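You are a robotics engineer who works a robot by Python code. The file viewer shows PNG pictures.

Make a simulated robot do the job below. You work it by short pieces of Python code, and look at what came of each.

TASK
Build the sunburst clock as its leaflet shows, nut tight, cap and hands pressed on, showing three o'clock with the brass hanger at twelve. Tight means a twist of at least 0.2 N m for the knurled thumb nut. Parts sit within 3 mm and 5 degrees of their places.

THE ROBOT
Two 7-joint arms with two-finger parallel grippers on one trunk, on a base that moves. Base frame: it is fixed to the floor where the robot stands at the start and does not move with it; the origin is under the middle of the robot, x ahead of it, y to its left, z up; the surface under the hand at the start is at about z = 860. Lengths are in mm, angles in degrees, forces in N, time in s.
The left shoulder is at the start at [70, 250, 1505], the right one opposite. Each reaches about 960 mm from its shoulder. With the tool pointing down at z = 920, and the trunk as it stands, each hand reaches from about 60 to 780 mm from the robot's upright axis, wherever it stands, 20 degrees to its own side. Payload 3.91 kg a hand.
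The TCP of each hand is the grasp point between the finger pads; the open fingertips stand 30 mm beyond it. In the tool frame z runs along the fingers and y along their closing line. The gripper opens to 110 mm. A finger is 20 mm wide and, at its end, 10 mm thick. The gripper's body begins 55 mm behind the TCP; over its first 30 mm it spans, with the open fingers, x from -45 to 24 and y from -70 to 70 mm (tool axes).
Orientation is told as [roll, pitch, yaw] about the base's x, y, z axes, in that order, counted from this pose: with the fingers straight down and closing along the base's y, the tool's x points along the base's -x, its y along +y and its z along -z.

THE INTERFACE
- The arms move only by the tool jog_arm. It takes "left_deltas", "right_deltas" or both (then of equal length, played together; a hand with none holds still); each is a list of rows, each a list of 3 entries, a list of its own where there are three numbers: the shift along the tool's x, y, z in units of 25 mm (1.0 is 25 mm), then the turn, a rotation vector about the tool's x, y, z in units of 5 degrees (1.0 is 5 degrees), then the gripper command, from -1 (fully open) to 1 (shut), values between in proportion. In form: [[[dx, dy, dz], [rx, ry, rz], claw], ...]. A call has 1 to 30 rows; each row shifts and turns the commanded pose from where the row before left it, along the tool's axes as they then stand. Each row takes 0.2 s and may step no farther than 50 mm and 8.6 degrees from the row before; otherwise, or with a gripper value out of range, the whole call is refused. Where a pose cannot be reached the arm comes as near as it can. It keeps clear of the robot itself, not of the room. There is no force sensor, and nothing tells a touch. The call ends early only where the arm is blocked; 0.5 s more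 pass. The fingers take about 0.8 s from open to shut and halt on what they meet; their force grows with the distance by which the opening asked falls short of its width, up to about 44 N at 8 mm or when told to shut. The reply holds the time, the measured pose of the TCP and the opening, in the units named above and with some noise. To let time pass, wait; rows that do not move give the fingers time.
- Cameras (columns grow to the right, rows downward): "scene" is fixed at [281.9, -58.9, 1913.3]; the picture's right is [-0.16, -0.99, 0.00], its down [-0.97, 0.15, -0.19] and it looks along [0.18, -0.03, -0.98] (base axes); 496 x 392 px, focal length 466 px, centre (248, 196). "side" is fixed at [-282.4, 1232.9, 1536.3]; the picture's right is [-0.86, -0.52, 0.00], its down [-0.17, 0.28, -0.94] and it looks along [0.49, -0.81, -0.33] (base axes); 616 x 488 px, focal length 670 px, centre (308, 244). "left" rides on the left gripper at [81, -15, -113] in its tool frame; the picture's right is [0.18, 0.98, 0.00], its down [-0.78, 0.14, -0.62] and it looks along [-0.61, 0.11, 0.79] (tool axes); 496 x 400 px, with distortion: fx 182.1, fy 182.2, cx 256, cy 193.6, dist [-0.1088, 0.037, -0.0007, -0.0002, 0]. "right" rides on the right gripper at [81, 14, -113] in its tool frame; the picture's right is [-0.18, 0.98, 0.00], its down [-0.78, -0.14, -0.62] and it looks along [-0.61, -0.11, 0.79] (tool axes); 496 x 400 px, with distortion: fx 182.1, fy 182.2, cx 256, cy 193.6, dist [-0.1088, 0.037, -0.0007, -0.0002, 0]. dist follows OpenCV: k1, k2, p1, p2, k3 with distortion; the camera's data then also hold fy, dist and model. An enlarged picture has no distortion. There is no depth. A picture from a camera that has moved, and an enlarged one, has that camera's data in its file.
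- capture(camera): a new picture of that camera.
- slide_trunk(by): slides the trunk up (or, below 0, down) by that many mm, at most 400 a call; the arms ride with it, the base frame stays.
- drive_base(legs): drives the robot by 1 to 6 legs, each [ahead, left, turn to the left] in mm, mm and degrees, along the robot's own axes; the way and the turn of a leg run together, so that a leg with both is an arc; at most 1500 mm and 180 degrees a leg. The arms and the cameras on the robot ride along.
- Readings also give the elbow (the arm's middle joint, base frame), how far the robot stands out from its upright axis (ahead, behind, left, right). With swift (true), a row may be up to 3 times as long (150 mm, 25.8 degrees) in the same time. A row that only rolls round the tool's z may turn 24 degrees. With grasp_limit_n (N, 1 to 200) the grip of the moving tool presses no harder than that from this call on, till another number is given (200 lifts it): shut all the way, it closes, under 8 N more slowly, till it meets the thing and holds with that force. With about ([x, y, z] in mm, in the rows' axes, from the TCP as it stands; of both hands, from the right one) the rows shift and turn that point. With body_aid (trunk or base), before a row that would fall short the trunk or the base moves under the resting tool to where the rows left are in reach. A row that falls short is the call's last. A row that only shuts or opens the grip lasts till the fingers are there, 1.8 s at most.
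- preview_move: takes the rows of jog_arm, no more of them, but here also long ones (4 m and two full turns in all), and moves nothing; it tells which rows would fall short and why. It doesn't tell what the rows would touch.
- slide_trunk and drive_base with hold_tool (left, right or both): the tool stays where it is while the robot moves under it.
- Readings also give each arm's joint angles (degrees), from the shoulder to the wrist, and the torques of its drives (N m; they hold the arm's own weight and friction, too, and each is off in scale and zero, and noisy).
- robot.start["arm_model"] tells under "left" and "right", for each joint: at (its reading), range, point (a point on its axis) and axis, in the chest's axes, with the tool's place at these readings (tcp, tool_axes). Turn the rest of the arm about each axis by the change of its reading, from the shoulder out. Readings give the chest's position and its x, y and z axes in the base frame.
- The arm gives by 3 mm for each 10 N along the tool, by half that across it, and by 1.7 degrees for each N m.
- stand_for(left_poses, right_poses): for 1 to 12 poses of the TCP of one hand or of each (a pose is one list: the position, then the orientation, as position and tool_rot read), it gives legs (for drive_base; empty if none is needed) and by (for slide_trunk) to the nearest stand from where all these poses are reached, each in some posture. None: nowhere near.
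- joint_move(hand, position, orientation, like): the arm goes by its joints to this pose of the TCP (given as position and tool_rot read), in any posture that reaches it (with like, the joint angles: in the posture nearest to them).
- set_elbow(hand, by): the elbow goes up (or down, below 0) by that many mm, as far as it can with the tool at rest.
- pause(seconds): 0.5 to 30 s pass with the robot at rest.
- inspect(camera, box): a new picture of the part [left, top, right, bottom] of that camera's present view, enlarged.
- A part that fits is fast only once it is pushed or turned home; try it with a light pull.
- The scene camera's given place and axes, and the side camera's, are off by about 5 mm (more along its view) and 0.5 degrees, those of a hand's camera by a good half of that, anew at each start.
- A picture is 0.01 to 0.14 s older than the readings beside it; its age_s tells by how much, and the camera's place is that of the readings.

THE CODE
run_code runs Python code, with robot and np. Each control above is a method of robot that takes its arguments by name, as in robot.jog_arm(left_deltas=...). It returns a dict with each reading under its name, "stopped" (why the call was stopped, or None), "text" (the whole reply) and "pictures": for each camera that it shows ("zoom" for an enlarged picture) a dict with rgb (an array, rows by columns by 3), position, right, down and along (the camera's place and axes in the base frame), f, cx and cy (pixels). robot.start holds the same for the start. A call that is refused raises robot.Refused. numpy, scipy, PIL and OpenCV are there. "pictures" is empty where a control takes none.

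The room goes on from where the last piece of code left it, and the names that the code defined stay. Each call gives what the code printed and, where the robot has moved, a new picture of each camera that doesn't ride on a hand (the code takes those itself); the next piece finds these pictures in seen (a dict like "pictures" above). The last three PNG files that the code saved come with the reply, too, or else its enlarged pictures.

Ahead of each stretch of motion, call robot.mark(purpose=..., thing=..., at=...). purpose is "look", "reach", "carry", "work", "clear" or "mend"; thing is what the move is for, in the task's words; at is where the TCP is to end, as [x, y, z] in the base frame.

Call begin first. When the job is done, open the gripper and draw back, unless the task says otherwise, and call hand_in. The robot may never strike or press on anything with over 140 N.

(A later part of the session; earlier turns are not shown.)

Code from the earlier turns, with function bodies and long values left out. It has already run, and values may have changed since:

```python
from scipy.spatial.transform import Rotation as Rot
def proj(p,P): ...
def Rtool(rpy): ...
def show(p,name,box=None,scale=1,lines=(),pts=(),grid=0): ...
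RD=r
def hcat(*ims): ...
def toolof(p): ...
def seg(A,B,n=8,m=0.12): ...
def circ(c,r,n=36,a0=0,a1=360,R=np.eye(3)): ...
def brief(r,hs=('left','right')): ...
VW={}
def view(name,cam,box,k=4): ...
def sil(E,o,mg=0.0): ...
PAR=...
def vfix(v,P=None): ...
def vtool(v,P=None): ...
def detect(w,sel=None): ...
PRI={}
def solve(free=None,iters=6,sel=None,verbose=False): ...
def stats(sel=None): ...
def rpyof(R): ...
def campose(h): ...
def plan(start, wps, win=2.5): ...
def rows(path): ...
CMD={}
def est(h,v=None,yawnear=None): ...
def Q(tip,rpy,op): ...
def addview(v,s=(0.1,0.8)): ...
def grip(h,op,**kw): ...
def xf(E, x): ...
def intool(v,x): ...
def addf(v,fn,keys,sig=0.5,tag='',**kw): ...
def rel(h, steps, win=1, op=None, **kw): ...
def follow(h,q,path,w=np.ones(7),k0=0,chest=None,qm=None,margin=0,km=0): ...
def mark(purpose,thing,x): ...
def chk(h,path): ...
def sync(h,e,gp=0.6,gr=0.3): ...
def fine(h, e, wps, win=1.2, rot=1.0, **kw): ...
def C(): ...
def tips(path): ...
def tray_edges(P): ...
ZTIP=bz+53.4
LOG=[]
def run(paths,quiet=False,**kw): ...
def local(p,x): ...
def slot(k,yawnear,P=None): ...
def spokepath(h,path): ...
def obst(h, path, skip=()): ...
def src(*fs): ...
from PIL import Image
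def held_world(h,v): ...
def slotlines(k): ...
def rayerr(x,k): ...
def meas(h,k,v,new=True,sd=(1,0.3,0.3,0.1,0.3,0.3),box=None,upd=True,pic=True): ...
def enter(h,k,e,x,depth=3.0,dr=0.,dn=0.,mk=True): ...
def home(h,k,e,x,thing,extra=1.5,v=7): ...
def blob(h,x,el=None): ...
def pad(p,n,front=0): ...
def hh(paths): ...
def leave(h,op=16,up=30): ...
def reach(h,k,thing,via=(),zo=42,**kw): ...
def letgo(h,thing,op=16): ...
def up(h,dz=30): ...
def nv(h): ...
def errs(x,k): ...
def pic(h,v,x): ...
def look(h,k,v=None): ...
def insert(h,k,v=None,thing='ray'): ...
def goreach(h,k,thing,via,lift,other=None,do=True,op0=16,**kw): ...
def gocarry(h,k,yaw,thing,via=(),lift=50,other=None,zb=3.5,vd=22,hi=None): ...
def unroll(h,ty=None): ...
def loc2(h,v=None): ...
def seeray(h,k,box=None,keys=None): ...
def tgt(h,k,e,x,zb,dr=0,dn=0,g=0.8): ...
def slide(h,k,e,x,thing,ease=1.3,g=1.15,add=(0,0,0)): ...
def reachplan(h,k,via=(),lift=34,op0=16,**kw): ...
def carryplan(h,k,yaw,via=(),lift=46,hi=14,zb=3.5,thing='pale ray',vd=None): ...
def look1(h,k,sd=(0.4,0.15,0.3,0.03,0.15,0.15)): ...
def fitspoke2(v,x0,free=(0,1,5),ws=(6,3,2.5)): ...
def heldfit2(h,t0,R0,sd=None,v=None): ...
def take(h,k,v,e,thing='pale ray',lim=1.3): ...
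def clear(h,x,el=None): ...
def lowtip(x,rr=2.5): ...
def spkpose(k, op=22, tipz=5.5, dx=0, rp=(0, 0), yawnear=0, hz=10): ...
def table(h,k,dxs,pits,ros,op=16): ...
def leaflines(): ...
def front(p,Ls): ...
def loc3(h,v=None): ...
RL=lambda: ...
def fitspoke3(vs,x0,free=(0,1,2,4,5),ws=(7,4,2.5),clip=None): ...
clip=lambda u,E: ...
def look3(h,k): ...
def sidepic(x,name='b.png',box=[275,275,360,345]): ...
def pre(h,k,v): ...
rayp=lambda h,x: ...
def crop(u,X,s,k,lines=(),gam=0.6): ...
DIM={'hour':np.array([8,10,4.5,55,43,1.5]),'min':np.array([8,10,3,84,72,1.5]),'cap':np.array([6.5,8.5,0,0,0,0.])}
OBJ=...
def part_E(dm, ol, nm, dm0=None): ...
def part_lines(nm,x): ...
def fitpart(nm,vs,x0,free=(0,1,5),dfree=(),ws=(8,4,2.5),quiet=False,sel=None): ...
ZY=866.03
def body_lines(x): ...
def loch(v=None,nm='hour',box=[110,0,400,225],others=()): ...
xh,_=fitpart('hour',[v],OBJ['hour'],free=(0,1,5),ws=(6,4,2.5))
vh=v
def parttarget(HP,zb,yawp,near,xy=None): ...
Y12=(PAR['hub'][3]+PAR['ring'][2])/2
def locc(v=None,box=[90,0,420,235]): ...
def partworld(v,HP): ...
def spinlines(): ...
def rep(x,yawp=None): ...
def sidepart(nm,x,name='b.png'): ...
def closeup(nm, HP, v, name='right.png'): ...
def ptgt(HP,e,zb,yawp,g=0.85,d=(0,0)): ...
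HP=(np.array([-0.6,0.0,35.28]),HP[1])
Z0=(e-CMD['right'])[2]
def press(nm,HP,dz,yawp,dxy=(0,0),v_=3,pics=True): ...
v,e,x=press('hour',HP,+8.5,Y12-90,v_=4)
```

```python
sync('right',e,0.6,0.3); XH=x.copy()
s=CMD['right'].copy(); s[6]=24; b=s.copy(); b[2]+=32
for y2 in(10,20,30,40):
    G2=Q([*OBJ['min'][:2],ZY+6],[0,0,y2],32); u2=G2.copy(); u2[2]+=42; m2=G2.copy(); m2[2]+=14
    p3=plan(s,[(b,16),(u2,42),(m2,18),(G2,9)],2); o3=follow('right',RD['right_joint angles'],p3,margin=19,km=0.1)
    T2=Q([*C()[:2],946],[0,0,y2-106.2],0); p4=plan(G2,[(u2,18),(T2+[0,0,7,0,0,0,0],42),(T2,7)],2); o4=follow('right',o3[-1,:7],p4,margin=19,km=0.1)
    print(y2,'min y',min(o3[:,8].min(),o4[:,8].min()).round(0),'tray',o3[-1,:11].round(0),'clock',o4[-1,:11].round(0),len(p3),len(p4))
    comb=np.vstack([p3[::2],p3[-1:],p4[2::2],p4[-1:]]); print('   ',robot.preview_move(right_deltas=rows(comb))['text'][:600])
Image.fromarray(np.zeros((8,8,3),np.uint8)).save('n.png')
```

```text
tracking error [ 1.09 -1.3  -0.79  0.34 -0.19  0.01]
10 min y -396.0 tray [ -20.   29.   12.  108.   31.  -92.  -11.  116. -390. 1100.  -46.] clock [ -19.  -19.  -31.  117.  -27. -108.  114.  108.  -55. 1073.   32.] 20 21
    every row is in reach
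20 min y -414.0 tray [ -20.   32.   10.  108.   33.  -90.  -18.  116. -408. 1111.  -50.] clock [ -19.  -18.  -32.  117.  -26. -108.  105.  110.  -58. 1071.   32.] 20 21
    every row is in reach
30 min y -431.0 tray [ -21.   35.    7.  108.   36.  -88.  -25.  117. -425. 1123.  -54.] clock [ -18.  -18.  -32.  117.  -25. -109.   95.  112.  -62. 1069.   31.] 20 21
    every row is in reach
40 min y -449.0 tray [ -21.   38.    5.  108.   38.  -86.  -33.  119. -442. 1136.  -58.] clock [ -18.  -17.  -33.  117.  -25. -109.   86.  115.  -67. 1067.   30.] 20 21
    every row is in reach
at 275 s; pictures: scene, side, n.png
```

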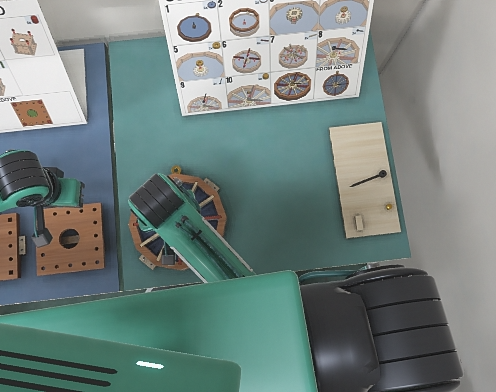

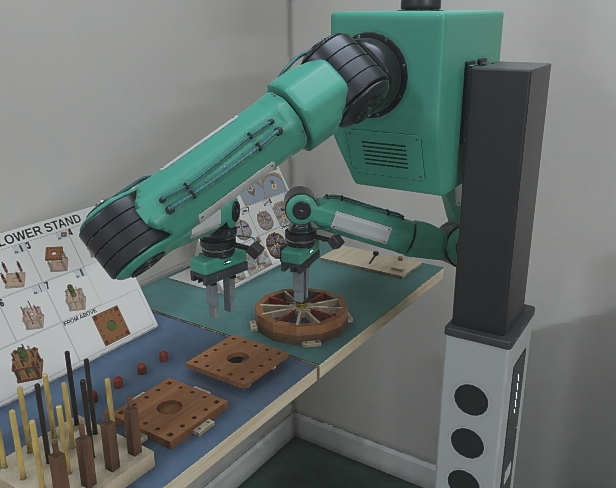

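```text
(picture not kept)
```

```python
G2=Q([*OBJ['min'][:2],ZY+6],[0,0,30],32); u2=G2.copy(); u2[2]+=45; m2=G2.copy(); m2[2]+=14; b=s.copy(); b[2]+=36
p3=plan(s,[(b,15),(u2,42),(m2,18),(G2,9)],2); chk('right',p3); obst('right',p3[2:]); print(p3[:7].round(0))
letgo('right','hour hand',op=24); u=sidepart('hour',XH,'a.png')
mark('reach','minute hand',G2); r=run({'right':p3})
vr,er=loch(nm='min')
view('h1side','side',[270,275,345,325],6); view('h1scene','scene',[150,190,225,250],6)
Image.fromarray(hcat(show(vfix('h1side'),None,None,2.2,),show(vfix('h1scene'),None,None,1.8))).save('b.png')
```

```text
right elbow y [-141. -137. -133. -145. -170. -197. -225. -256. -287. -319. -350. -378. -403. -422. -431. -429. -426. -424. -423.] 
  end q [-21.  35.   8. 108.  35. -88. -26.] swivel -54.0 q min [ -21.   -7.  -40.  108.  -13. -114.  -26.] max [-11.  36.  10. 128.  37. -88.  26.]
  clear {'fing': 143, 'body': 109, 'hull': 135, 'flange': 134, 'cam': 108, 'wrist': 104, 'arm': 75} lowest tip 872.0
  over {'spindle': -6.1, 'nut': 20.2, 'ring': 31.1, 'hanger': 56.1}
[[448.  63. 950.  -0.  -0.   9.  24.]
 [448.  63. 953.  -0.  -0.   9.  24.]
 [448.  63. 964.  -0.  -0.   9.  24.]
 [448.  60. 978.  -0.  -0.   9.  24.]
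 [450.  37. 983.  -0.  -0.  10.  24.]
 [454.  -2. 980.  -0.  -0.  12.  25.]
 [457. -44. 977.  -0.  -0.  14.  26.]]
opened 24.3
19 rows
t 280.6 stopped None chest [147.2, 55.2, 1432.5] out [413.0, 290.0, 629.0, 557.0]
  right [487.1, -406.9, 905.9] [0.0, 0.1, 30.0] op 31.5 q [-21.0, 35.3, 7.2, 108.8, 35.5, -88.4, -24.9] el [117.7, -428.6, 1123.3] tq [1.38, 9.38, 6.38, 4.84, -0.05, -0.03, 0.08]
164right e [ 486.82 -406.6   906.98   -0.01   -0.07   29.84   32.  ] sd [0.07 0.08 0.05 0.12 0.04 0.16] e-cmd [-1.92  0.66  2.95 -0.01 -0.07 -0.16]
164right [('tray', 14, 0.08), ('min', 60, 0.22)]
 in tool [-1.28 -1.52 40.95] tips over tray 8.947598840251658
at 281 s; pictures: scene, side, a.png, right.png
```

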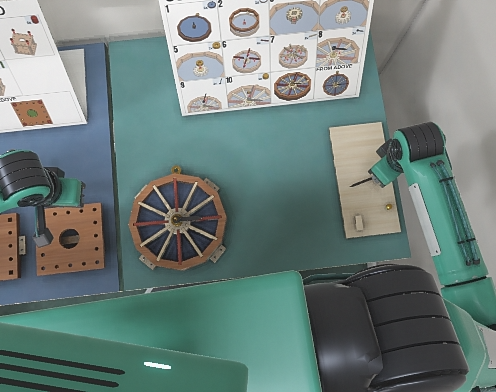

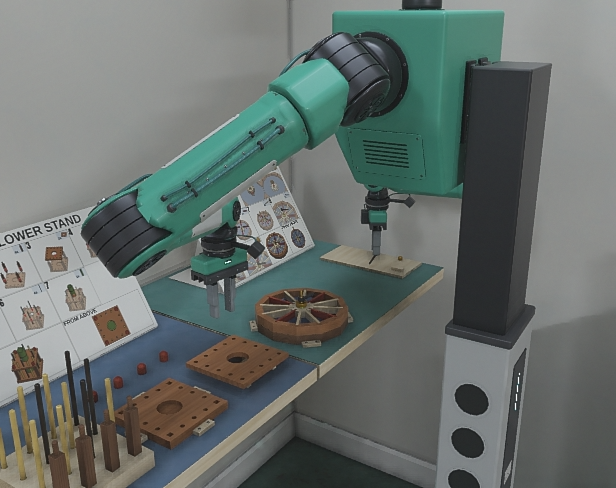

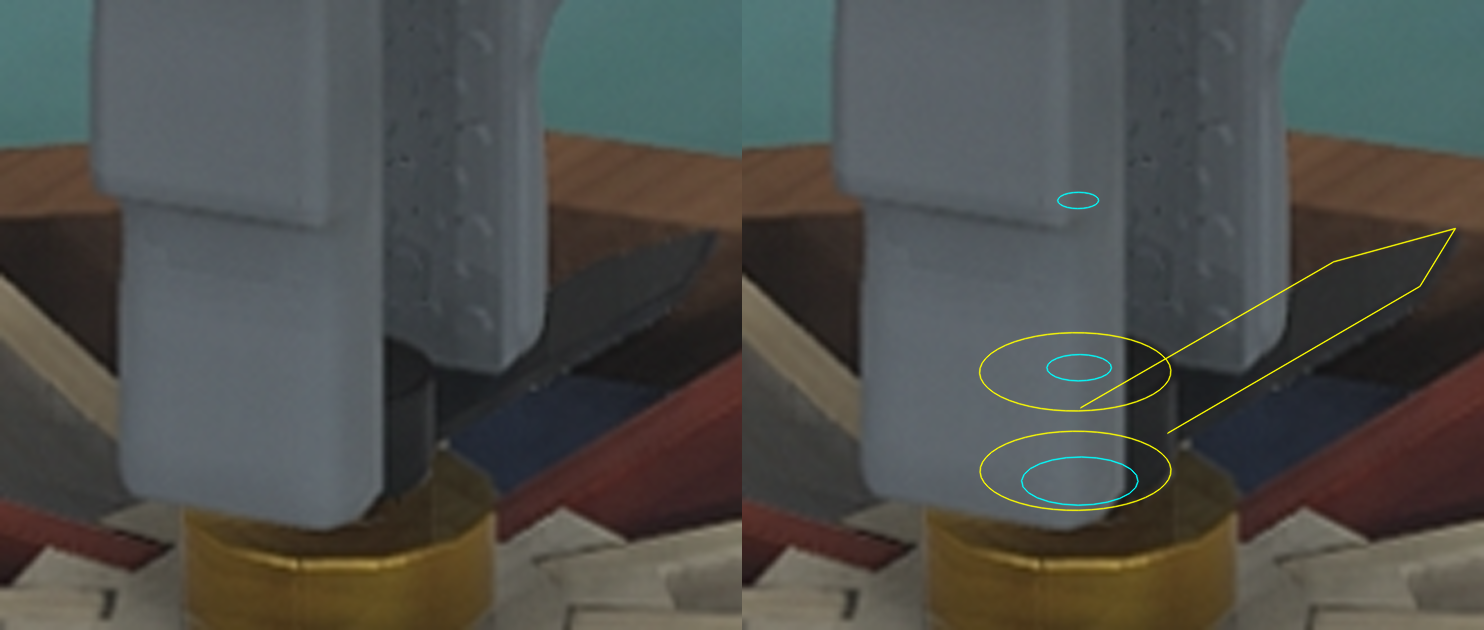

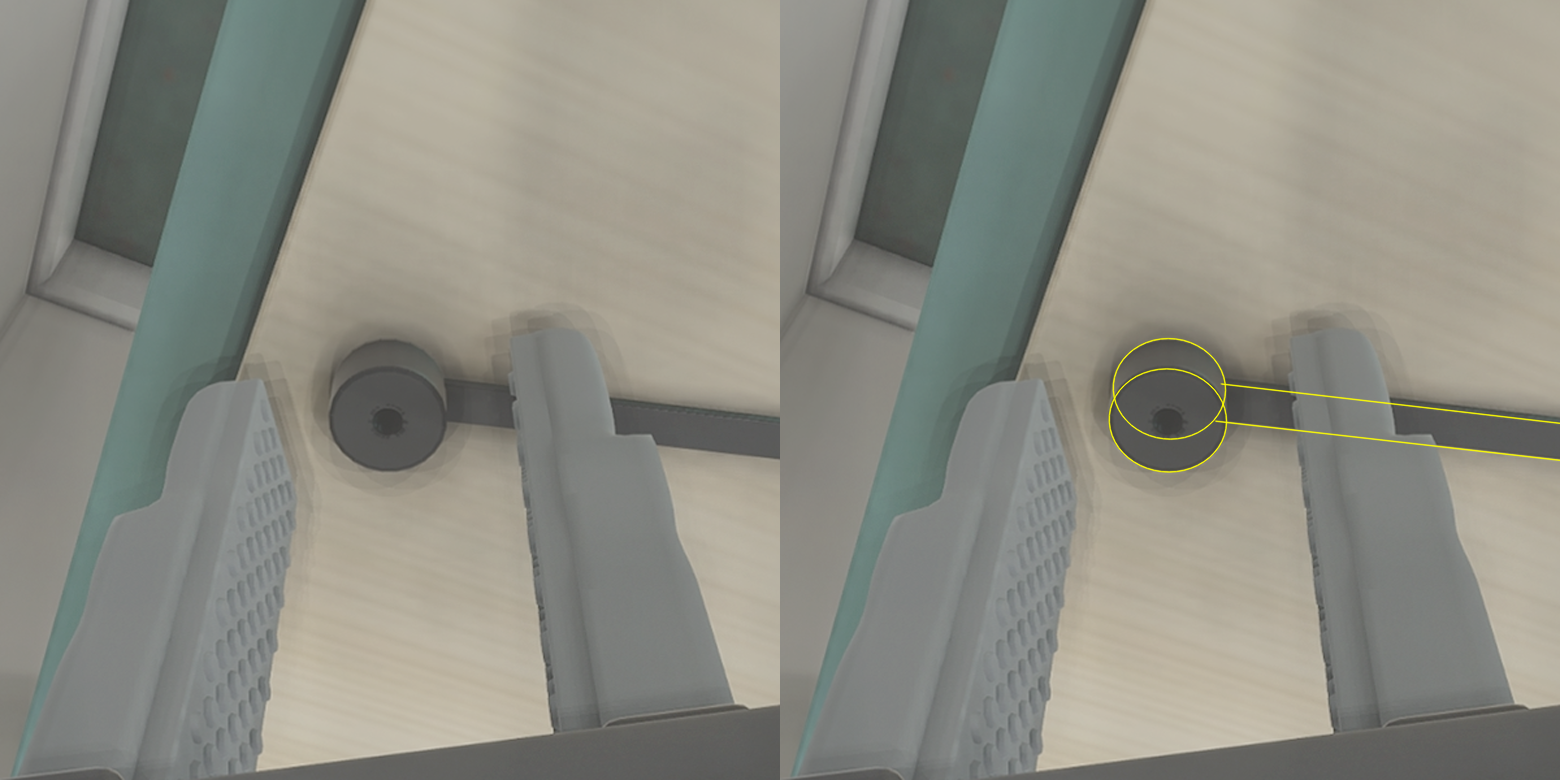

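```python
Image.fromarray(hcat(show(vfix('h1side'),None,None,1.8,),show(vfix('h1scene'),None,None,1.5))).save('b.png')
print(fitpart('hour',['141right','142right','143right'],OBJ['hour'],(0,1,5),(0,1,2,5),ws=(4,3,2.5)))
print(fitpart('min',['141right','142right','143right','Tscene','29side'],OBJ['min'],(0,1,5),(0,1,2,5),ws=(4,3,2.5)))
view('T2side','side',[385,245,415,275],6); OBJ['cap'][:2]=[413,-406]; DIM['cap'][:2]=[6.2,9]
OBJ['cap'],_=fitpart('cap',['Tscene','T2side'],OBJ['cap'],(0,1),ws=(6,4,2.5)); OBJ['cap'],DIM['cap']=fitpart('cap',['Tscene','T2side'],OBJ['cap'],(0,1),(0,),ws=(4,2.5)); print(OBJ['cap'],DIM['cap'])
L=part_lines('cap',OBJ['cap']); X=OBJ['cap'][:3]+[0,0,5]; print(proj(vfix(vr),X),VW[vr]['rgb'].shape)
Image.fromarray(np.vstack([hcat(crop('T2side',X,30,8),crop('Tscene',X,30,8)),hcat(crop('T2side',X,30,8,L),crop('Tscene',X,30,8,L))])).save('a.png'); show(vfix(vr),'c.png',None,0.8,L)
```

```text
n [58, 59, 62] of [58, 60, 62] mad px 0.07
(array([ 555.23, -349.29,  866.03,    0.  ,    0.  , -107.57]), array([ 7.93,  8.72,  4.44, 55.8 , 44.  ,  1.71]))
n [77, 76, 76, 77, 78] of [78, 78, 78, 77, 78] mad px 0.17
(array([ 488.77, -407.34,  866.03,    0.  ,    0.  ,  102.45]), array([ 7.92,  8.86,  2.93, 83.8 , 72.  ,  2.16]))
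n [24, 24] of [24, 24] mad px 0.24
n [24, 24] of [24, 24] mad px 0.25
[ 412.42 -405.68  866.03    0.      0.      0.  ] [6.24 9.   0.   0.   0.   0.  ]
[[971.31 426.15]] (1220, 1591, 3)
at 281 s; pictures: b.png, a.png, c.png
```

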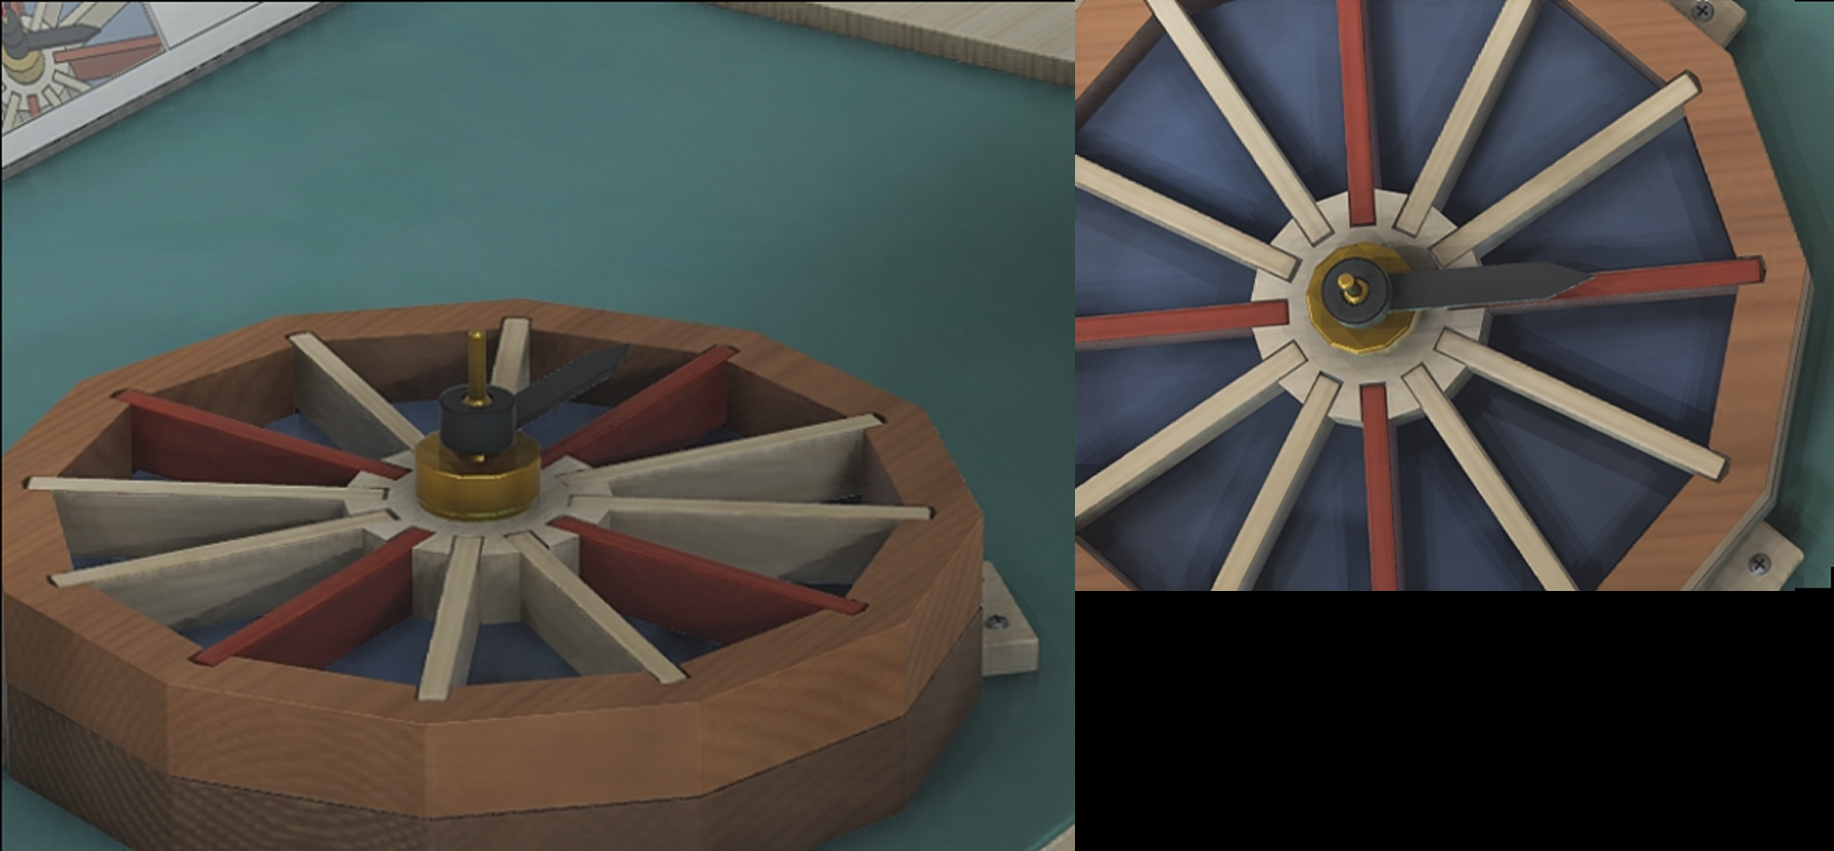

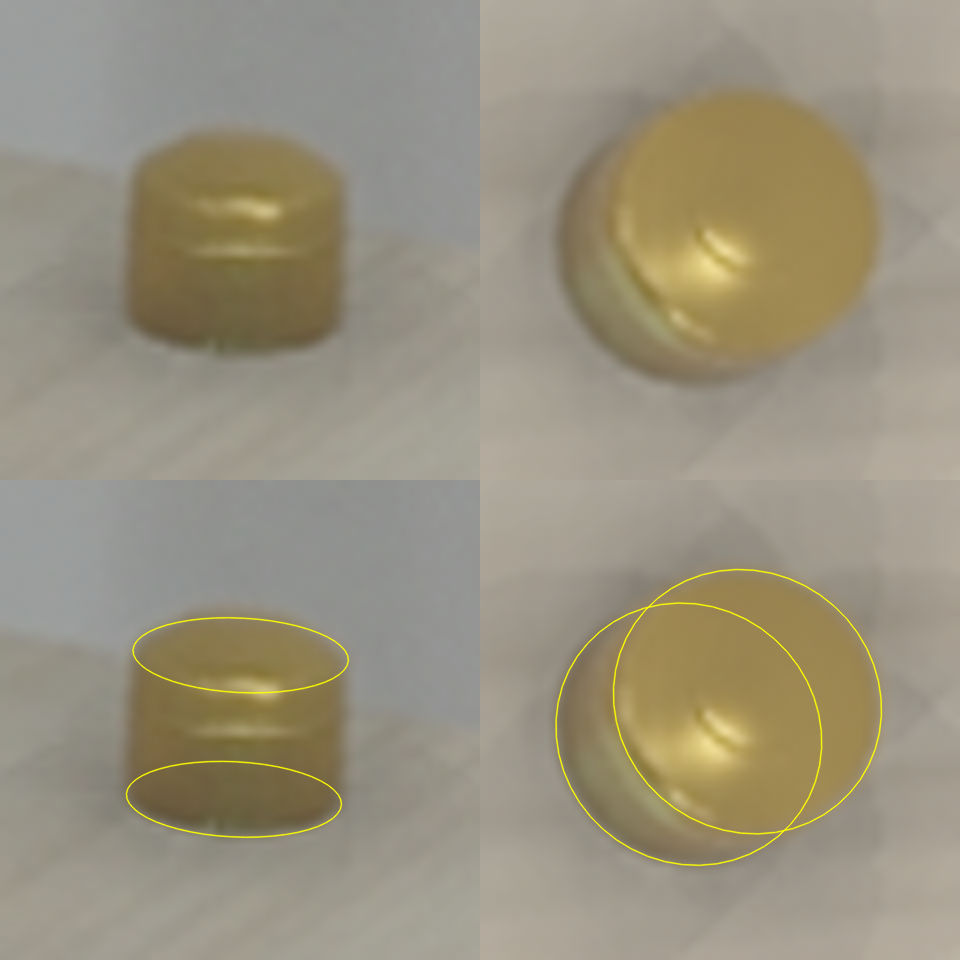

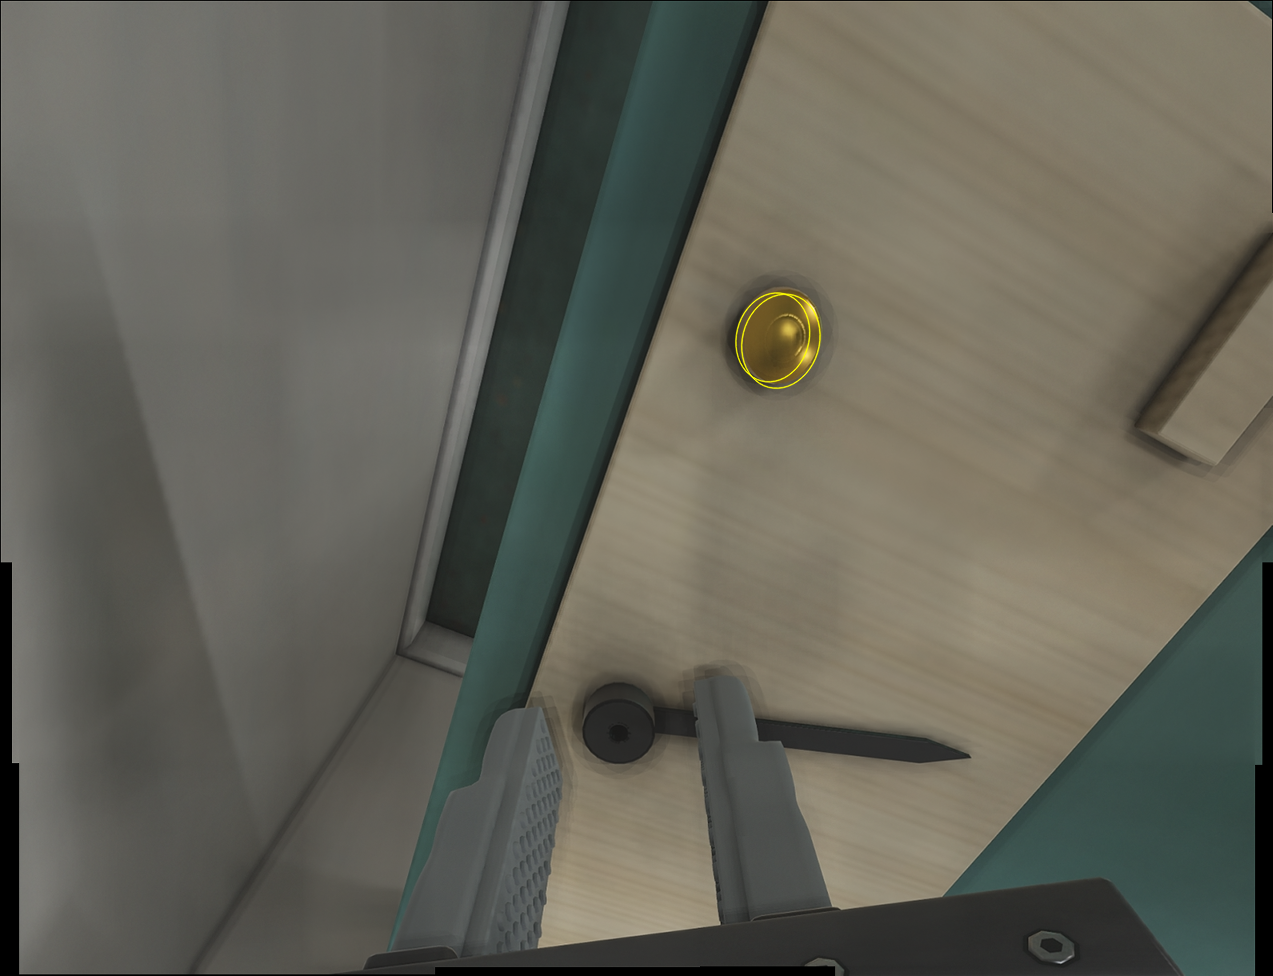

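```python
DIM['hour'][[0,1,2,5]]=[7.93,8.72,4.44,1.8]; DIM['min'][[0,1,2,5]]=[7.93,8.75,2.93,1.85]; OBJ['min'][[0,1,5]]=[488.77,-407.34,102.45]
_pE=part_E
def part_E(dm,ol,nm,dm0=None):
    if nm!='cap': return _pE(dm,ol,nm,dm0)
    # cap: a cylinder with a low dome; the far outline is taken on the rim
    dm0=dm if dm0 is None else dm0; r,H=dm[:2]; b=np.degrees(np.arctan2(ol[1],ol[0])); rho=np.hypot(*ol[:2])
    if rho<dm0[0]*1.2: return circ([0,0,H],r,36)
    half=np.degrees(np.arccos(dm0[0]/rho)); E=[circ([0,0,0],r,16,b-half+5,b+half)]
    if ol[2]>rho*0.9: E.append(circ([0,0,H],r,22,b+half+3,b+360-half))
    for s in(-1,1):
        a=np.radians(b+s*half); P_=np.array([r*np.cos(a),r*np.sin(a),0]); E.append(seg(P_+[0,0,1],P_+[0,0,H-0.5],4))
    return np.vstack(E)
DIM['cap'][:2]=[6.24,8]
OBJ['cap'],DIM['cap']=fitpart('cap',['Tscene','T2side'],OBJ['cap'],(0,1),(0,1),ws=(4,2.5)); print(OBJ['cap'],DIM['cap'])
def add_tray(v):
    ids=[i for i in sil(tray_edges(PAR),vfix(v)['position']) if i%3==0]
    addf(v,lambda P:np.vstack([seg(*tray_edges(P)[i][:2],40,0.02) for i in ids]),['tray'],tag='tray')
vr,er=loch(vr,nm='min',others=('cap',)); print(RD['right_position'],campose('right')[0])
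G=Q([*OBJ['min'][:2],ZY+3.1],[0,0,er[5]],22); mark('reach','minute hand',G)
r=fine('right',er,[(G,3)],win=0.3,quiet=True); brief(r,['right']); vr,er=loch(nm='min',others=('cap',))
```

```text
n [46, 24] of [46, 24] mad px 0.18
[ 412.42 -405.64  866.03    0.      0.      0.  ] [6.21 8.88 0.   0.   0.   0.  ]
164right e [ 487.57 -406.52  905.93    0.32    0.26   29.82   32.  ] sd [0.04 0.06 0.02 0.04 0.03 0.05] e-cmd [-1.17  0.74  1.9   0.32  0.26 -0.18]
164right [('tray', 15, 1.25), ('min', 59, 0.34), ('cap', 46, 0.61)]
 in tool [-0.82 -1.53 39.89] tips over tray 7.905289310999251
[487.1, -406.9, 905.9] [ 487.63 -406.46  905.52]
t 281.4 stopped None chest [147.3, 55.1, 1432.5] out [413.0, 290.0, 629.0, 556.0]
  right [489.3, -408.0, 901.4] [-0.2, -0.3, 30.0] op 22.6 q [-20.9, 35.1, 7.1, 108.1, 35.2, -87.5, -25.3] el [115.1, -426.8, 1125.6] tq [0.95, 9.73, 6.44, 4.86, -0.03, 0.03, 0.05]
165right e [ 489.23 -407.89  901.47    0.1    -0.     29.83   22.  ] sd [0.04 0.06 0.02 0.04 0.02 0.05] e-cmd [-0.71  0.19  2.24  0.43  0.25 -0.17]
165right [('tray', 12, 1.14), ('min', 65, 0.33), ('cap', 46, 0.53)]
 in tool [ 0.13  0.64 35.44] tips over tray 3.438802097426219
at 281 s; pictures: scene, side, right.png
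```

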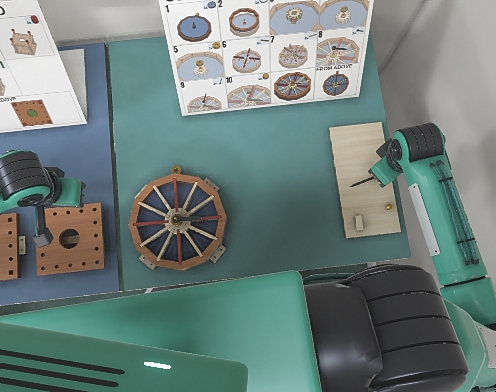

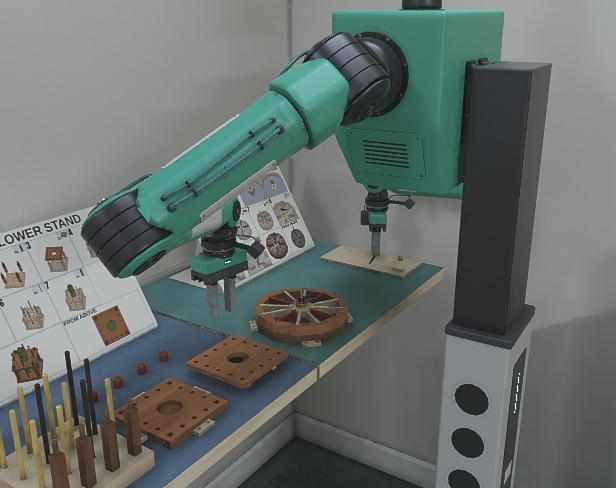

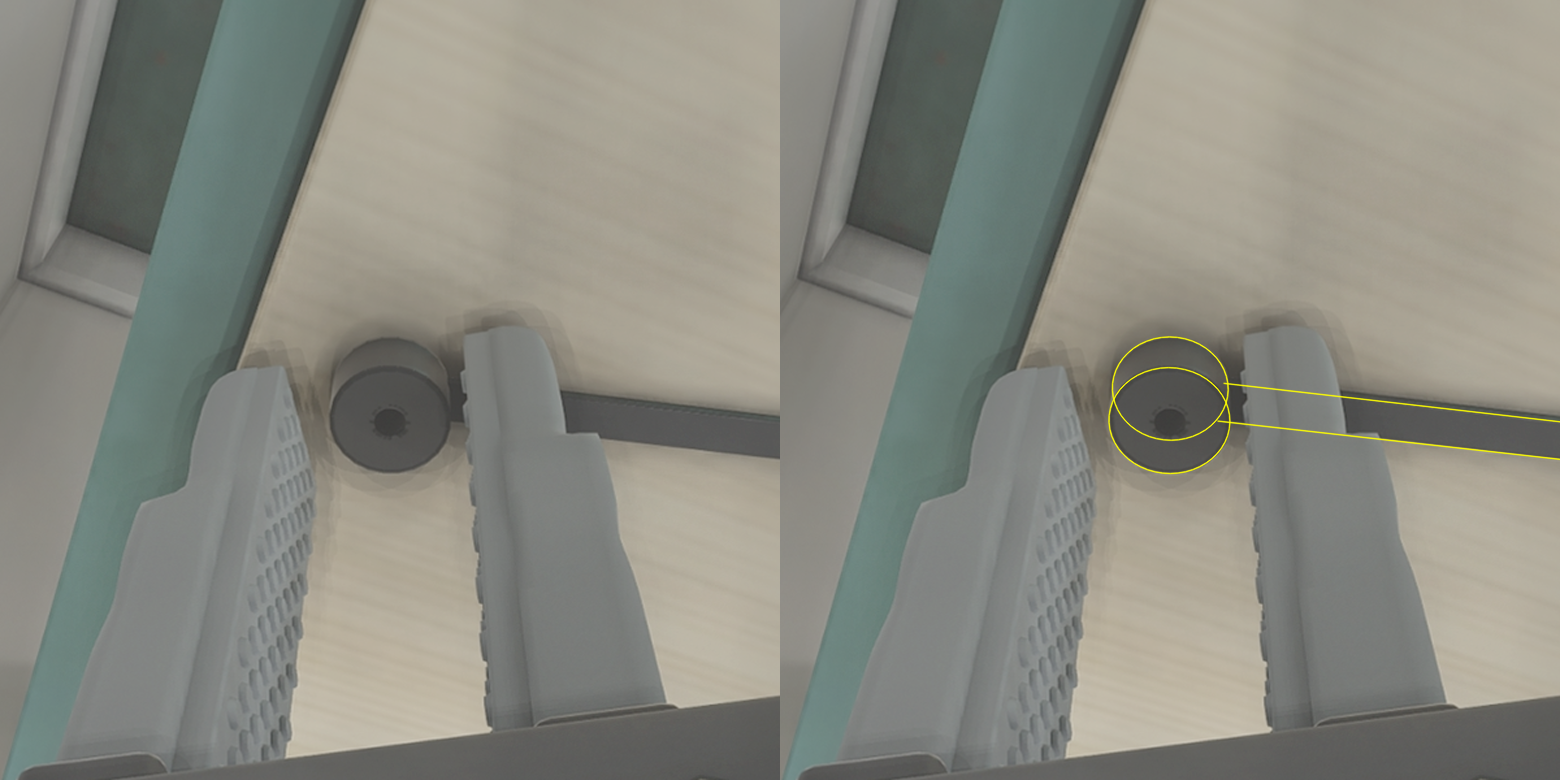

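```python
r=grip('right',0); brief(r,['right'])
v=nv('right'); view(v,'right',[110,0,400,225],5); addview(v)
# the hand has not moved: take its pose from the picture before, refined on the cap
c0,R0=vtool(vr); c1,R1=toolof(VW[v]); PAR['d'+v]=np.r_[np.degrees(Rot.from_matrix(R0@R1.T).as_rotvec()),c0-c1]; PRI['d'+v]=(PAR['d'+v].copy(),np.repeat([0.03,0.2],3))
E=part_E(DIM['cap'],local(vfix(v),OBJ['cap']),'cap'); Ew=xf(E,OBJ['cap']); addf(v,lambda P,Ew=Ew:Ew,[],tag='cap'); add_tray(v)
for w in(4,2.5): detect(w,lambda f:f['v']==v); solve(['d'+v],4)
er=est('right',v); print(er); stats(lambda f:f['v']==v)
xm,_=fitpart('min',[v],OBJ['min'],free=(0,1,5),ws=(8,5,2.5)); print(xm,OBJ['min']); HM=intool(v,xm); print(HM[0]); vm=v
xh2,_=fitpart('hour',[vh],xh,free=(0,1,5),ws=(4,2.5)); print('hour with the new outline',intool(vh,xh2)[0])
Image.fromarray(hcat(crop(v,xm[:3]+[0,20,0],330,1.2),crop(v,xm[:3]+[0,20,0],330,1.2,part_lines('min',xm)))).save('right.png')
sync('right',er,0.6,0.3)
TM=parttarget(HM,ZTIP+4.5,Y12,-70); ov=TM.copy(); ov[2]+=7; s=CMD['right'].copy(); a=s.copy(); a[2]+=40
mid=s+(ov-s)*0.66; mid[2]=ov[2]
pr=plan(s,[(a,18),(mid,42),(ov,36),(TM,6)],2); o=chk('right',pr); hh({'right':pr})
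tipw=lambda x:x[:3]+Rtool(x[3:6])@(HM[0]+HM[1]@[84,0,0]); print(np.c_[pr[:,[0,1,2,5]],[tipw(x) for x in pr]].round(0)); print(robot.preview_move(right_deltas=rows(pr))['text'])
```

```text
t 282.0 stopped None chest [147.0, 55.4, 1432.5] out [413.0, 290.0, 629.0, 556.0]
  right [489.3, -408.0, 901.4] [-0.3, -0.2, 30.0] op 14.0 q [-20.9, 35.1, 7.0, 108.0, 35.2, -87.5, -25.3] el [115.1, -426.8, 1125.6] tq [0.77, 9.63, 5.72, 3.95, 0.05, -0.01, 0.07]
[ 489.2  -407.85  901.66    0.01   -0.02    0.02    0.  ]
166right [('cap', 45, 0.55), ('tray', 12, 0.7)]
n [51] of [51] mad px 0.15
[ 489.2  -407.91  866.03    0.      0.    102.44] [ 488.77 -407.34  866.03    0.      0.    102.45]
[ 0.04 -0.12 35.63]
n [43] of [43] mad px 0.06
hour with the new outline [-0.77 -0.16 35.28]
  tracking error [ -0.74   0.23   2.43   0.33   0.24 -29.98]
right elbow y [-458. -462. -464. -455. -437. -416. -394. -373. -351. -328. -304. -278. -250. -220. -188. -154. -123.  -96.  -75.  -57.  -51.  -57.  -65.] 
  end q [ -18.  -17.  -33.  117.  -25. -109.   96.] swivel 30.0 q min [ -22.  -19.  -33.  108.  -28. -114.  -41.] max [-15.  42.   5. 129.  41. -84.  96.]
  clear {'fing': 157, 'body': 118, 'hull': 157, 'flange': 133, 'cam': 80, 'wrist': 103, 'arm': 42} lowest tip 868.7
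hand to hand [528 527 523 505 477 449 423 398 374 349 322 296 269 233 197 161 127  93  62  32  15  10  11]
[[ 489. -408.  901.   21.  443. -338.  865.]
 [ 489. -408.  905.   21.  443. -338.  869.]
 [ 489. -408.  917.   21.  443. -338.  881.]
 [ 489. -405.  933.   20.  444. -334.  897.]
 [ 488. -389.  943.   16.  448. -315.  907.]
 [ 486. -363.  947.    9.  455. -285.  911.]
 [ 483. -336.  951.    2.  463. -255.  915.]
 [ 481. -309.  955.   -6.  471. -226.  919.]
 [ 479. -282.  959.  -13.  480. -198.  923.]
 [ 476. -255.  963.  -20.  488. -172.  927.]
 [ 474. -228.  967.  -28.  496. -147.  931.]
 [ 472. -201.  971.  -35.  504. -124.  935.]
 [ 469. -174.  975.  -42.  511. -101.  939.]
 [ 467. -147.  978.  -49.  518.  -80.  943.]
 [ 465. -120.  982.  -57.  523.  -60.  947.]
 [ 462.  -93.  985.  -64.  528.  -41.  949.]
 [ 460.  -66.  986.  -71.  532.  -23.  950.]
 [ 458.  -39.  986.  -79.  534.   -5.  950.]
 [ 455.  -12.  986.  -86.  536.   12.  950.]
 [ 453.   15.  986.  -93.  536.   28.  950.]
 [ 451.   41.  986. -100.  535.   44.  950.]
 [ 449.   58.  983. -105.  533.   55.  948.]
 [ 449.   63.  980. -106.  533.   57.  944.]
 [ 449.   63.  979. -106.  533.   57.  943.]]
every row is in reach
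at 282 s; pictures: scene, side, right.png
```

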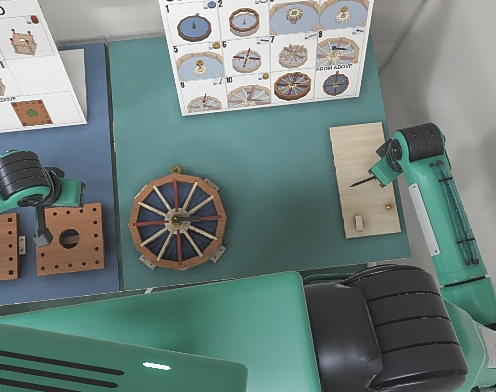

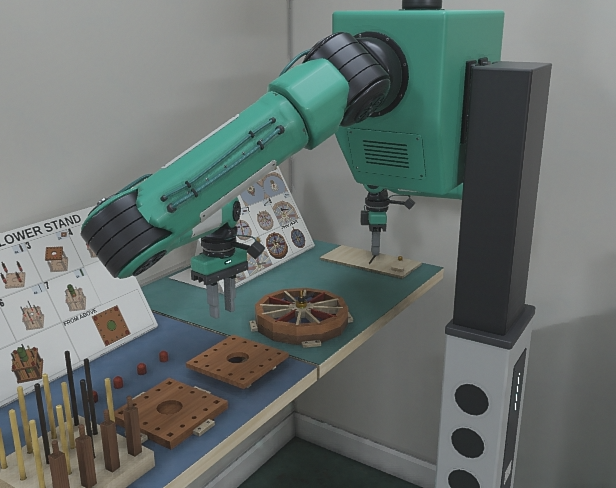

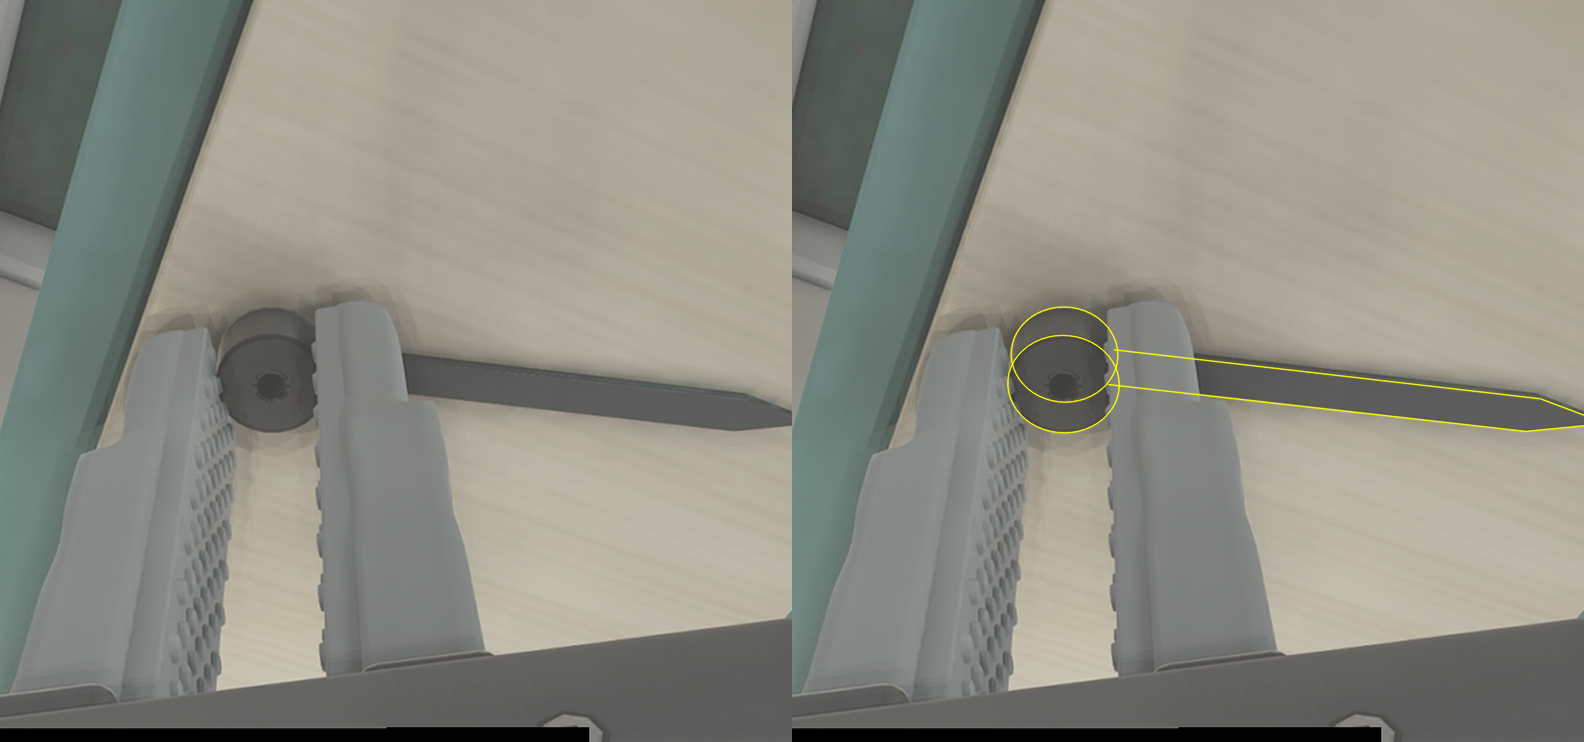

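```python
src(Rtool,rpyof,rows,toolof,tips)
import types
fs={n:f for n,f in globals().items() if isinstance(f,types.FunctionType)}
def names(co):
    s_=set(co.co_names)
    for c_ in co.co_consts:
        if hasattr(c_,'co_code'): s_|=names(c_)
    return s_
use={}
for n,f in fs.items():
    for g_ in names(f.__code__):
        if g_ in globals() and g_ not in fs and not isinstance(globals()[g_],(types.ModuleType,type)) and len(g_)<=4: use.setdefault(g_,[]).append(n)
for g_,l_ in use.items(): print(g_,type(globals()[g_]).__name__,l_[:6])
Image.fromarray(np.zeros((8,8,3),np.uint8)).save('n.png')
```

```text
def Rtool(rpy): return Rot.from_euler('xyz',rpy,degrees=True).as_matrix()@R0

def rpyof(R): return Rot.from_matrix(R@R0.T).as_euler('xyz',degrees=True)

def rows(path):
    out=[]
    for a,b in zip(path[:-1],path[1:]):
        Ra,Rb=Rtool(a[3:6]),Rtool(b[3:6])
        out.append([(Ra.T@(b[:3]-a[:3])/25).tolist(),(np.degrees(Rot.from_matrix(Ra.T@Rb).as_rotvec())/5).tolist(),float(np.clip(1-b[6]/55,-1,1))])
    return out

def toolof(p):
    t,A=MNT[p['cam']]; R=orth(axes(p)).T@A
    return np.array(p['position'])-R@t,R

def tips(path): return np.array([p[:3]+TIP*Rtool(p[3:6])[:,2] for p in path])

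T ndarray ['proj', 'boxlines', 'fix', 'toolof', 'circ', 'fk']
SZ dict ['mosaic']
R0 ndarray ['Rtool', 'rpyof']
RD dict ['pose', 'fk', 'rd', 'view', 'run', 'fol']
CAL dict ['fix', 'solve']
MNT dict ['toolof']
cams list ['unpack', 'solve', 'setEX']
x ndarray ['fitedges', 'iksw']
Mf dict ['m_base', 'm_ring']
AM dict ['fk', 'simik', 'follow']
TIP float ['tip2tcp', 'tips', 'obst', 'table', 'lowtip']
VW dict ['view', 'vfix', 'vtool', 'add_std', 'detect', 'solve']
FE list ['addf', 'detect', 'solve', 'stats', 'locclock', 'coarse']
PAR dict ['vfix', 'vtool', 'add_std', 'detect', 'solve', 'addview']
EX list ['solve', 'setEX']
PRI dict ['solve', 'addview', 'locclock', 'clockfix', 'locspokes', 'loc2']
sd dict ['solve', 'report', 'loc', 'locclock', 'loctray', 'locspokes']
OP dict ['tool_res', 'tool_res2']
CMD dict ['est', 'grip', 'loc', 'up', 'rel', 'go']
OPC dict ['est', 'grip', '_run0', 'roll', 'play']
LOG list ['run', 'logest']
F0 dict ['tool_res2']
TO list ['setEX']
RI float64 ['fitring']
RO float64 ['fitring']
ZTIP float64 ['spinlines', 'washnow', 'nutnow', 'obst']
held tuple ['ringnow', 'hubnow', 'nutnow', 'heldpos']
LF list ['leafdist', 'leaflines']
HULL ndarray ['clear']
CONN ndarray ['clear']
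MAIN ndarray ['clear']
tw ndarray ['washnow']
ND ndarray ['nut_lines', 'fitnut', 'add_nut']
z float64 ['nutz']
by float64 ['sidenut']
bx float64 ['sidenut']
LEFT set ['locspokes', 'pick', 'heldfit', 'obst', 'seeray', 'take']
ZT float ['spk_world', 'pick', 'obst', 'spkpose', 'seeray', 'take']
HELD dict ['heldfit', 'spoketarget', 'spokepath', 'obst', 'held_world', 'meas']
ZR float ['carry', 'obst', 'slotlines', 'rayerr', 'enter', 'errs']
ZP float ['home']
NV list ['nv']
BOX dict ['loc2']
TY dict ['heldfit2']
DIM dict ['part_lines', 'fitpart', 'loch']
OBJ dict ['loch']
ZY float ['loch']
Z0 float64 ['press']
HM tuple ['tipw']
at 282 s; pictures: n.png
```

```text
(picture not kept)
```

```python
R0=np.diag([-1.,1,-1]); del R1,c0,c1
CMD['right']=LOG[-1]['path'][-1].copy(); CMD['right'][6]=0; print(LOG[-1]['h'],CMD['right'],RD['right_position'],RD['right_tool_rot'])
er=est('right',vm); print(er); HM=intool(vm,xm); print(HM[0],rpyof(HM[1].T))
sync('right',er,0.6,0.3)
TM=parttarget(HM,ZTIP+4.5,Y12,-70); ov=TM.copy(); ov[2]+=7; s=CMD['right'].copy(); a=s.copy(); a[2]+=40
mid=s+(ov-s)*0.66; mid[2]=ov[2]
pr=plan(s,[(a,18),(mid,42),(ov,36),(TM,6)],2); o=chk('right',pr); hh({'right':pr})
print(np.c_[pr[:,[0,1,2,5]],[tipw(x) for x in pr]].round(0)); print(robot.preview_move(right_deltas=rows(pr))['text'])
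Image.fromarray(np.zeros((8,8,3),np.uint8)).save('n.png')
```

```text
right [ 489.94 -408.08  899.23   -0.32   -0.26   30.      0.  ] [489.3, -408.0, 901.4] [-0.3, -0.2, 30.0]
[ 489.2  -407.85  901.66    0.1    -0.02   29.86    0.  ]
[ 0.04 -0.12 35.63] [  0.1   -0.02 -72.58]
  tracking error [-0.74  0.23  2.43  0.43  0.23 -0.14]
right elbow y [-427. -430. -432. -420. -398. -375. -351. -326. -300. -271. -240. -207. -170. -134. -104.  -78.  -58.  -50.  -56.  -64.] 
  end q [ -18.  -17.  -33.  117.  -25. -109.   96.] swivel 31.0 q min [ -21.  -20.  -33.  109.  -28. -114.  -25.] max [-16.  36.   9. 129.  37. -88.  96.]
  clear {'fing': 156, 'body': 109, 'hull': 135, 'flange': 133, 'cam': 108, 'wrist': 103, 'arm': 74} lowest tip 868.7
hand to hand [521 521 516 497 467 438 409 377 344 312 280 248 209 169 131  94  60  38  32  31]
[[ 489. -408.  901.   30.  471. -326.  865.]
 [ 489. -408.  905.   30.  471. -326.  869.]
 [ 489. -408.  918.   30.  471. -326.  882.]
 [ 489. -404.  934.   29.  472. -322.  898.]
 [ 487. -385.  944.   25.  477. -301.  908.]
 [ 485. -353.  949.   18.  485. -269.  913.]
 [ 482. -320.  953.   10.  493. -237.  917.]
 [ 479. -288.  958.    3.  500. -207.  922.]
 [ 476. -255.  963.   -4.  508. -178.  927.]
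 [ 474. -223.  967.  -12.  515. -150.  932.]
 [ 471. -191.  972.  -19.  521. -123.  936.]
 [ 468. -158.  977.  -26.  526.  -98.  941.]
 [ 465. -126.  982.  -34.  531.  -73.  946.]
 [ 462.  -93.  985.  -41.  534.  -49.  949.]
 [ 460.  -61.  986.  -48.  536.  -26.  950.]
 [ 457.  -28.  986.  -56.  537.   -4.  950.]
 [ 454.    4.  986.  -63.  537.   18.  950.]
 [ 451.   36.  986.  -70.  535.   40.  950.]
 [ 449.   57.  983.  -75.  533.   54.  948.]
 [ 449.   63.  980.  -76.  533.   57.  944.]
 [ 449.   63.  979.  -76.  533.   57.  943.]]
every row is in reach
at 282 s; pictures: scene, side, n.png
```

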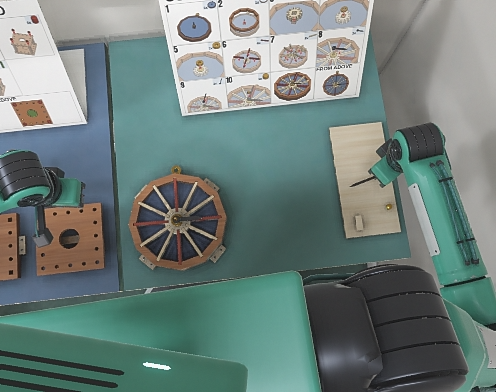

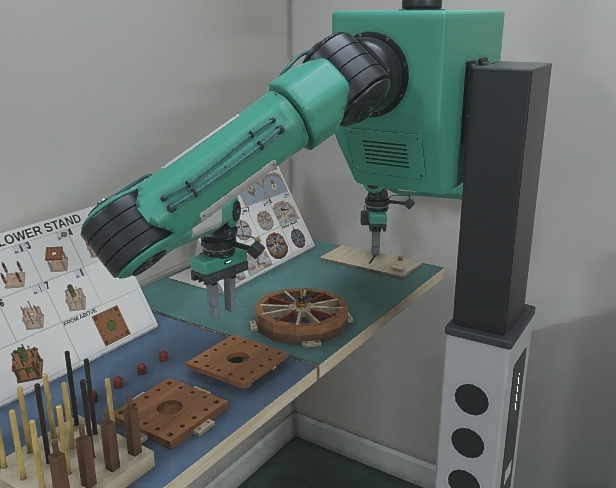

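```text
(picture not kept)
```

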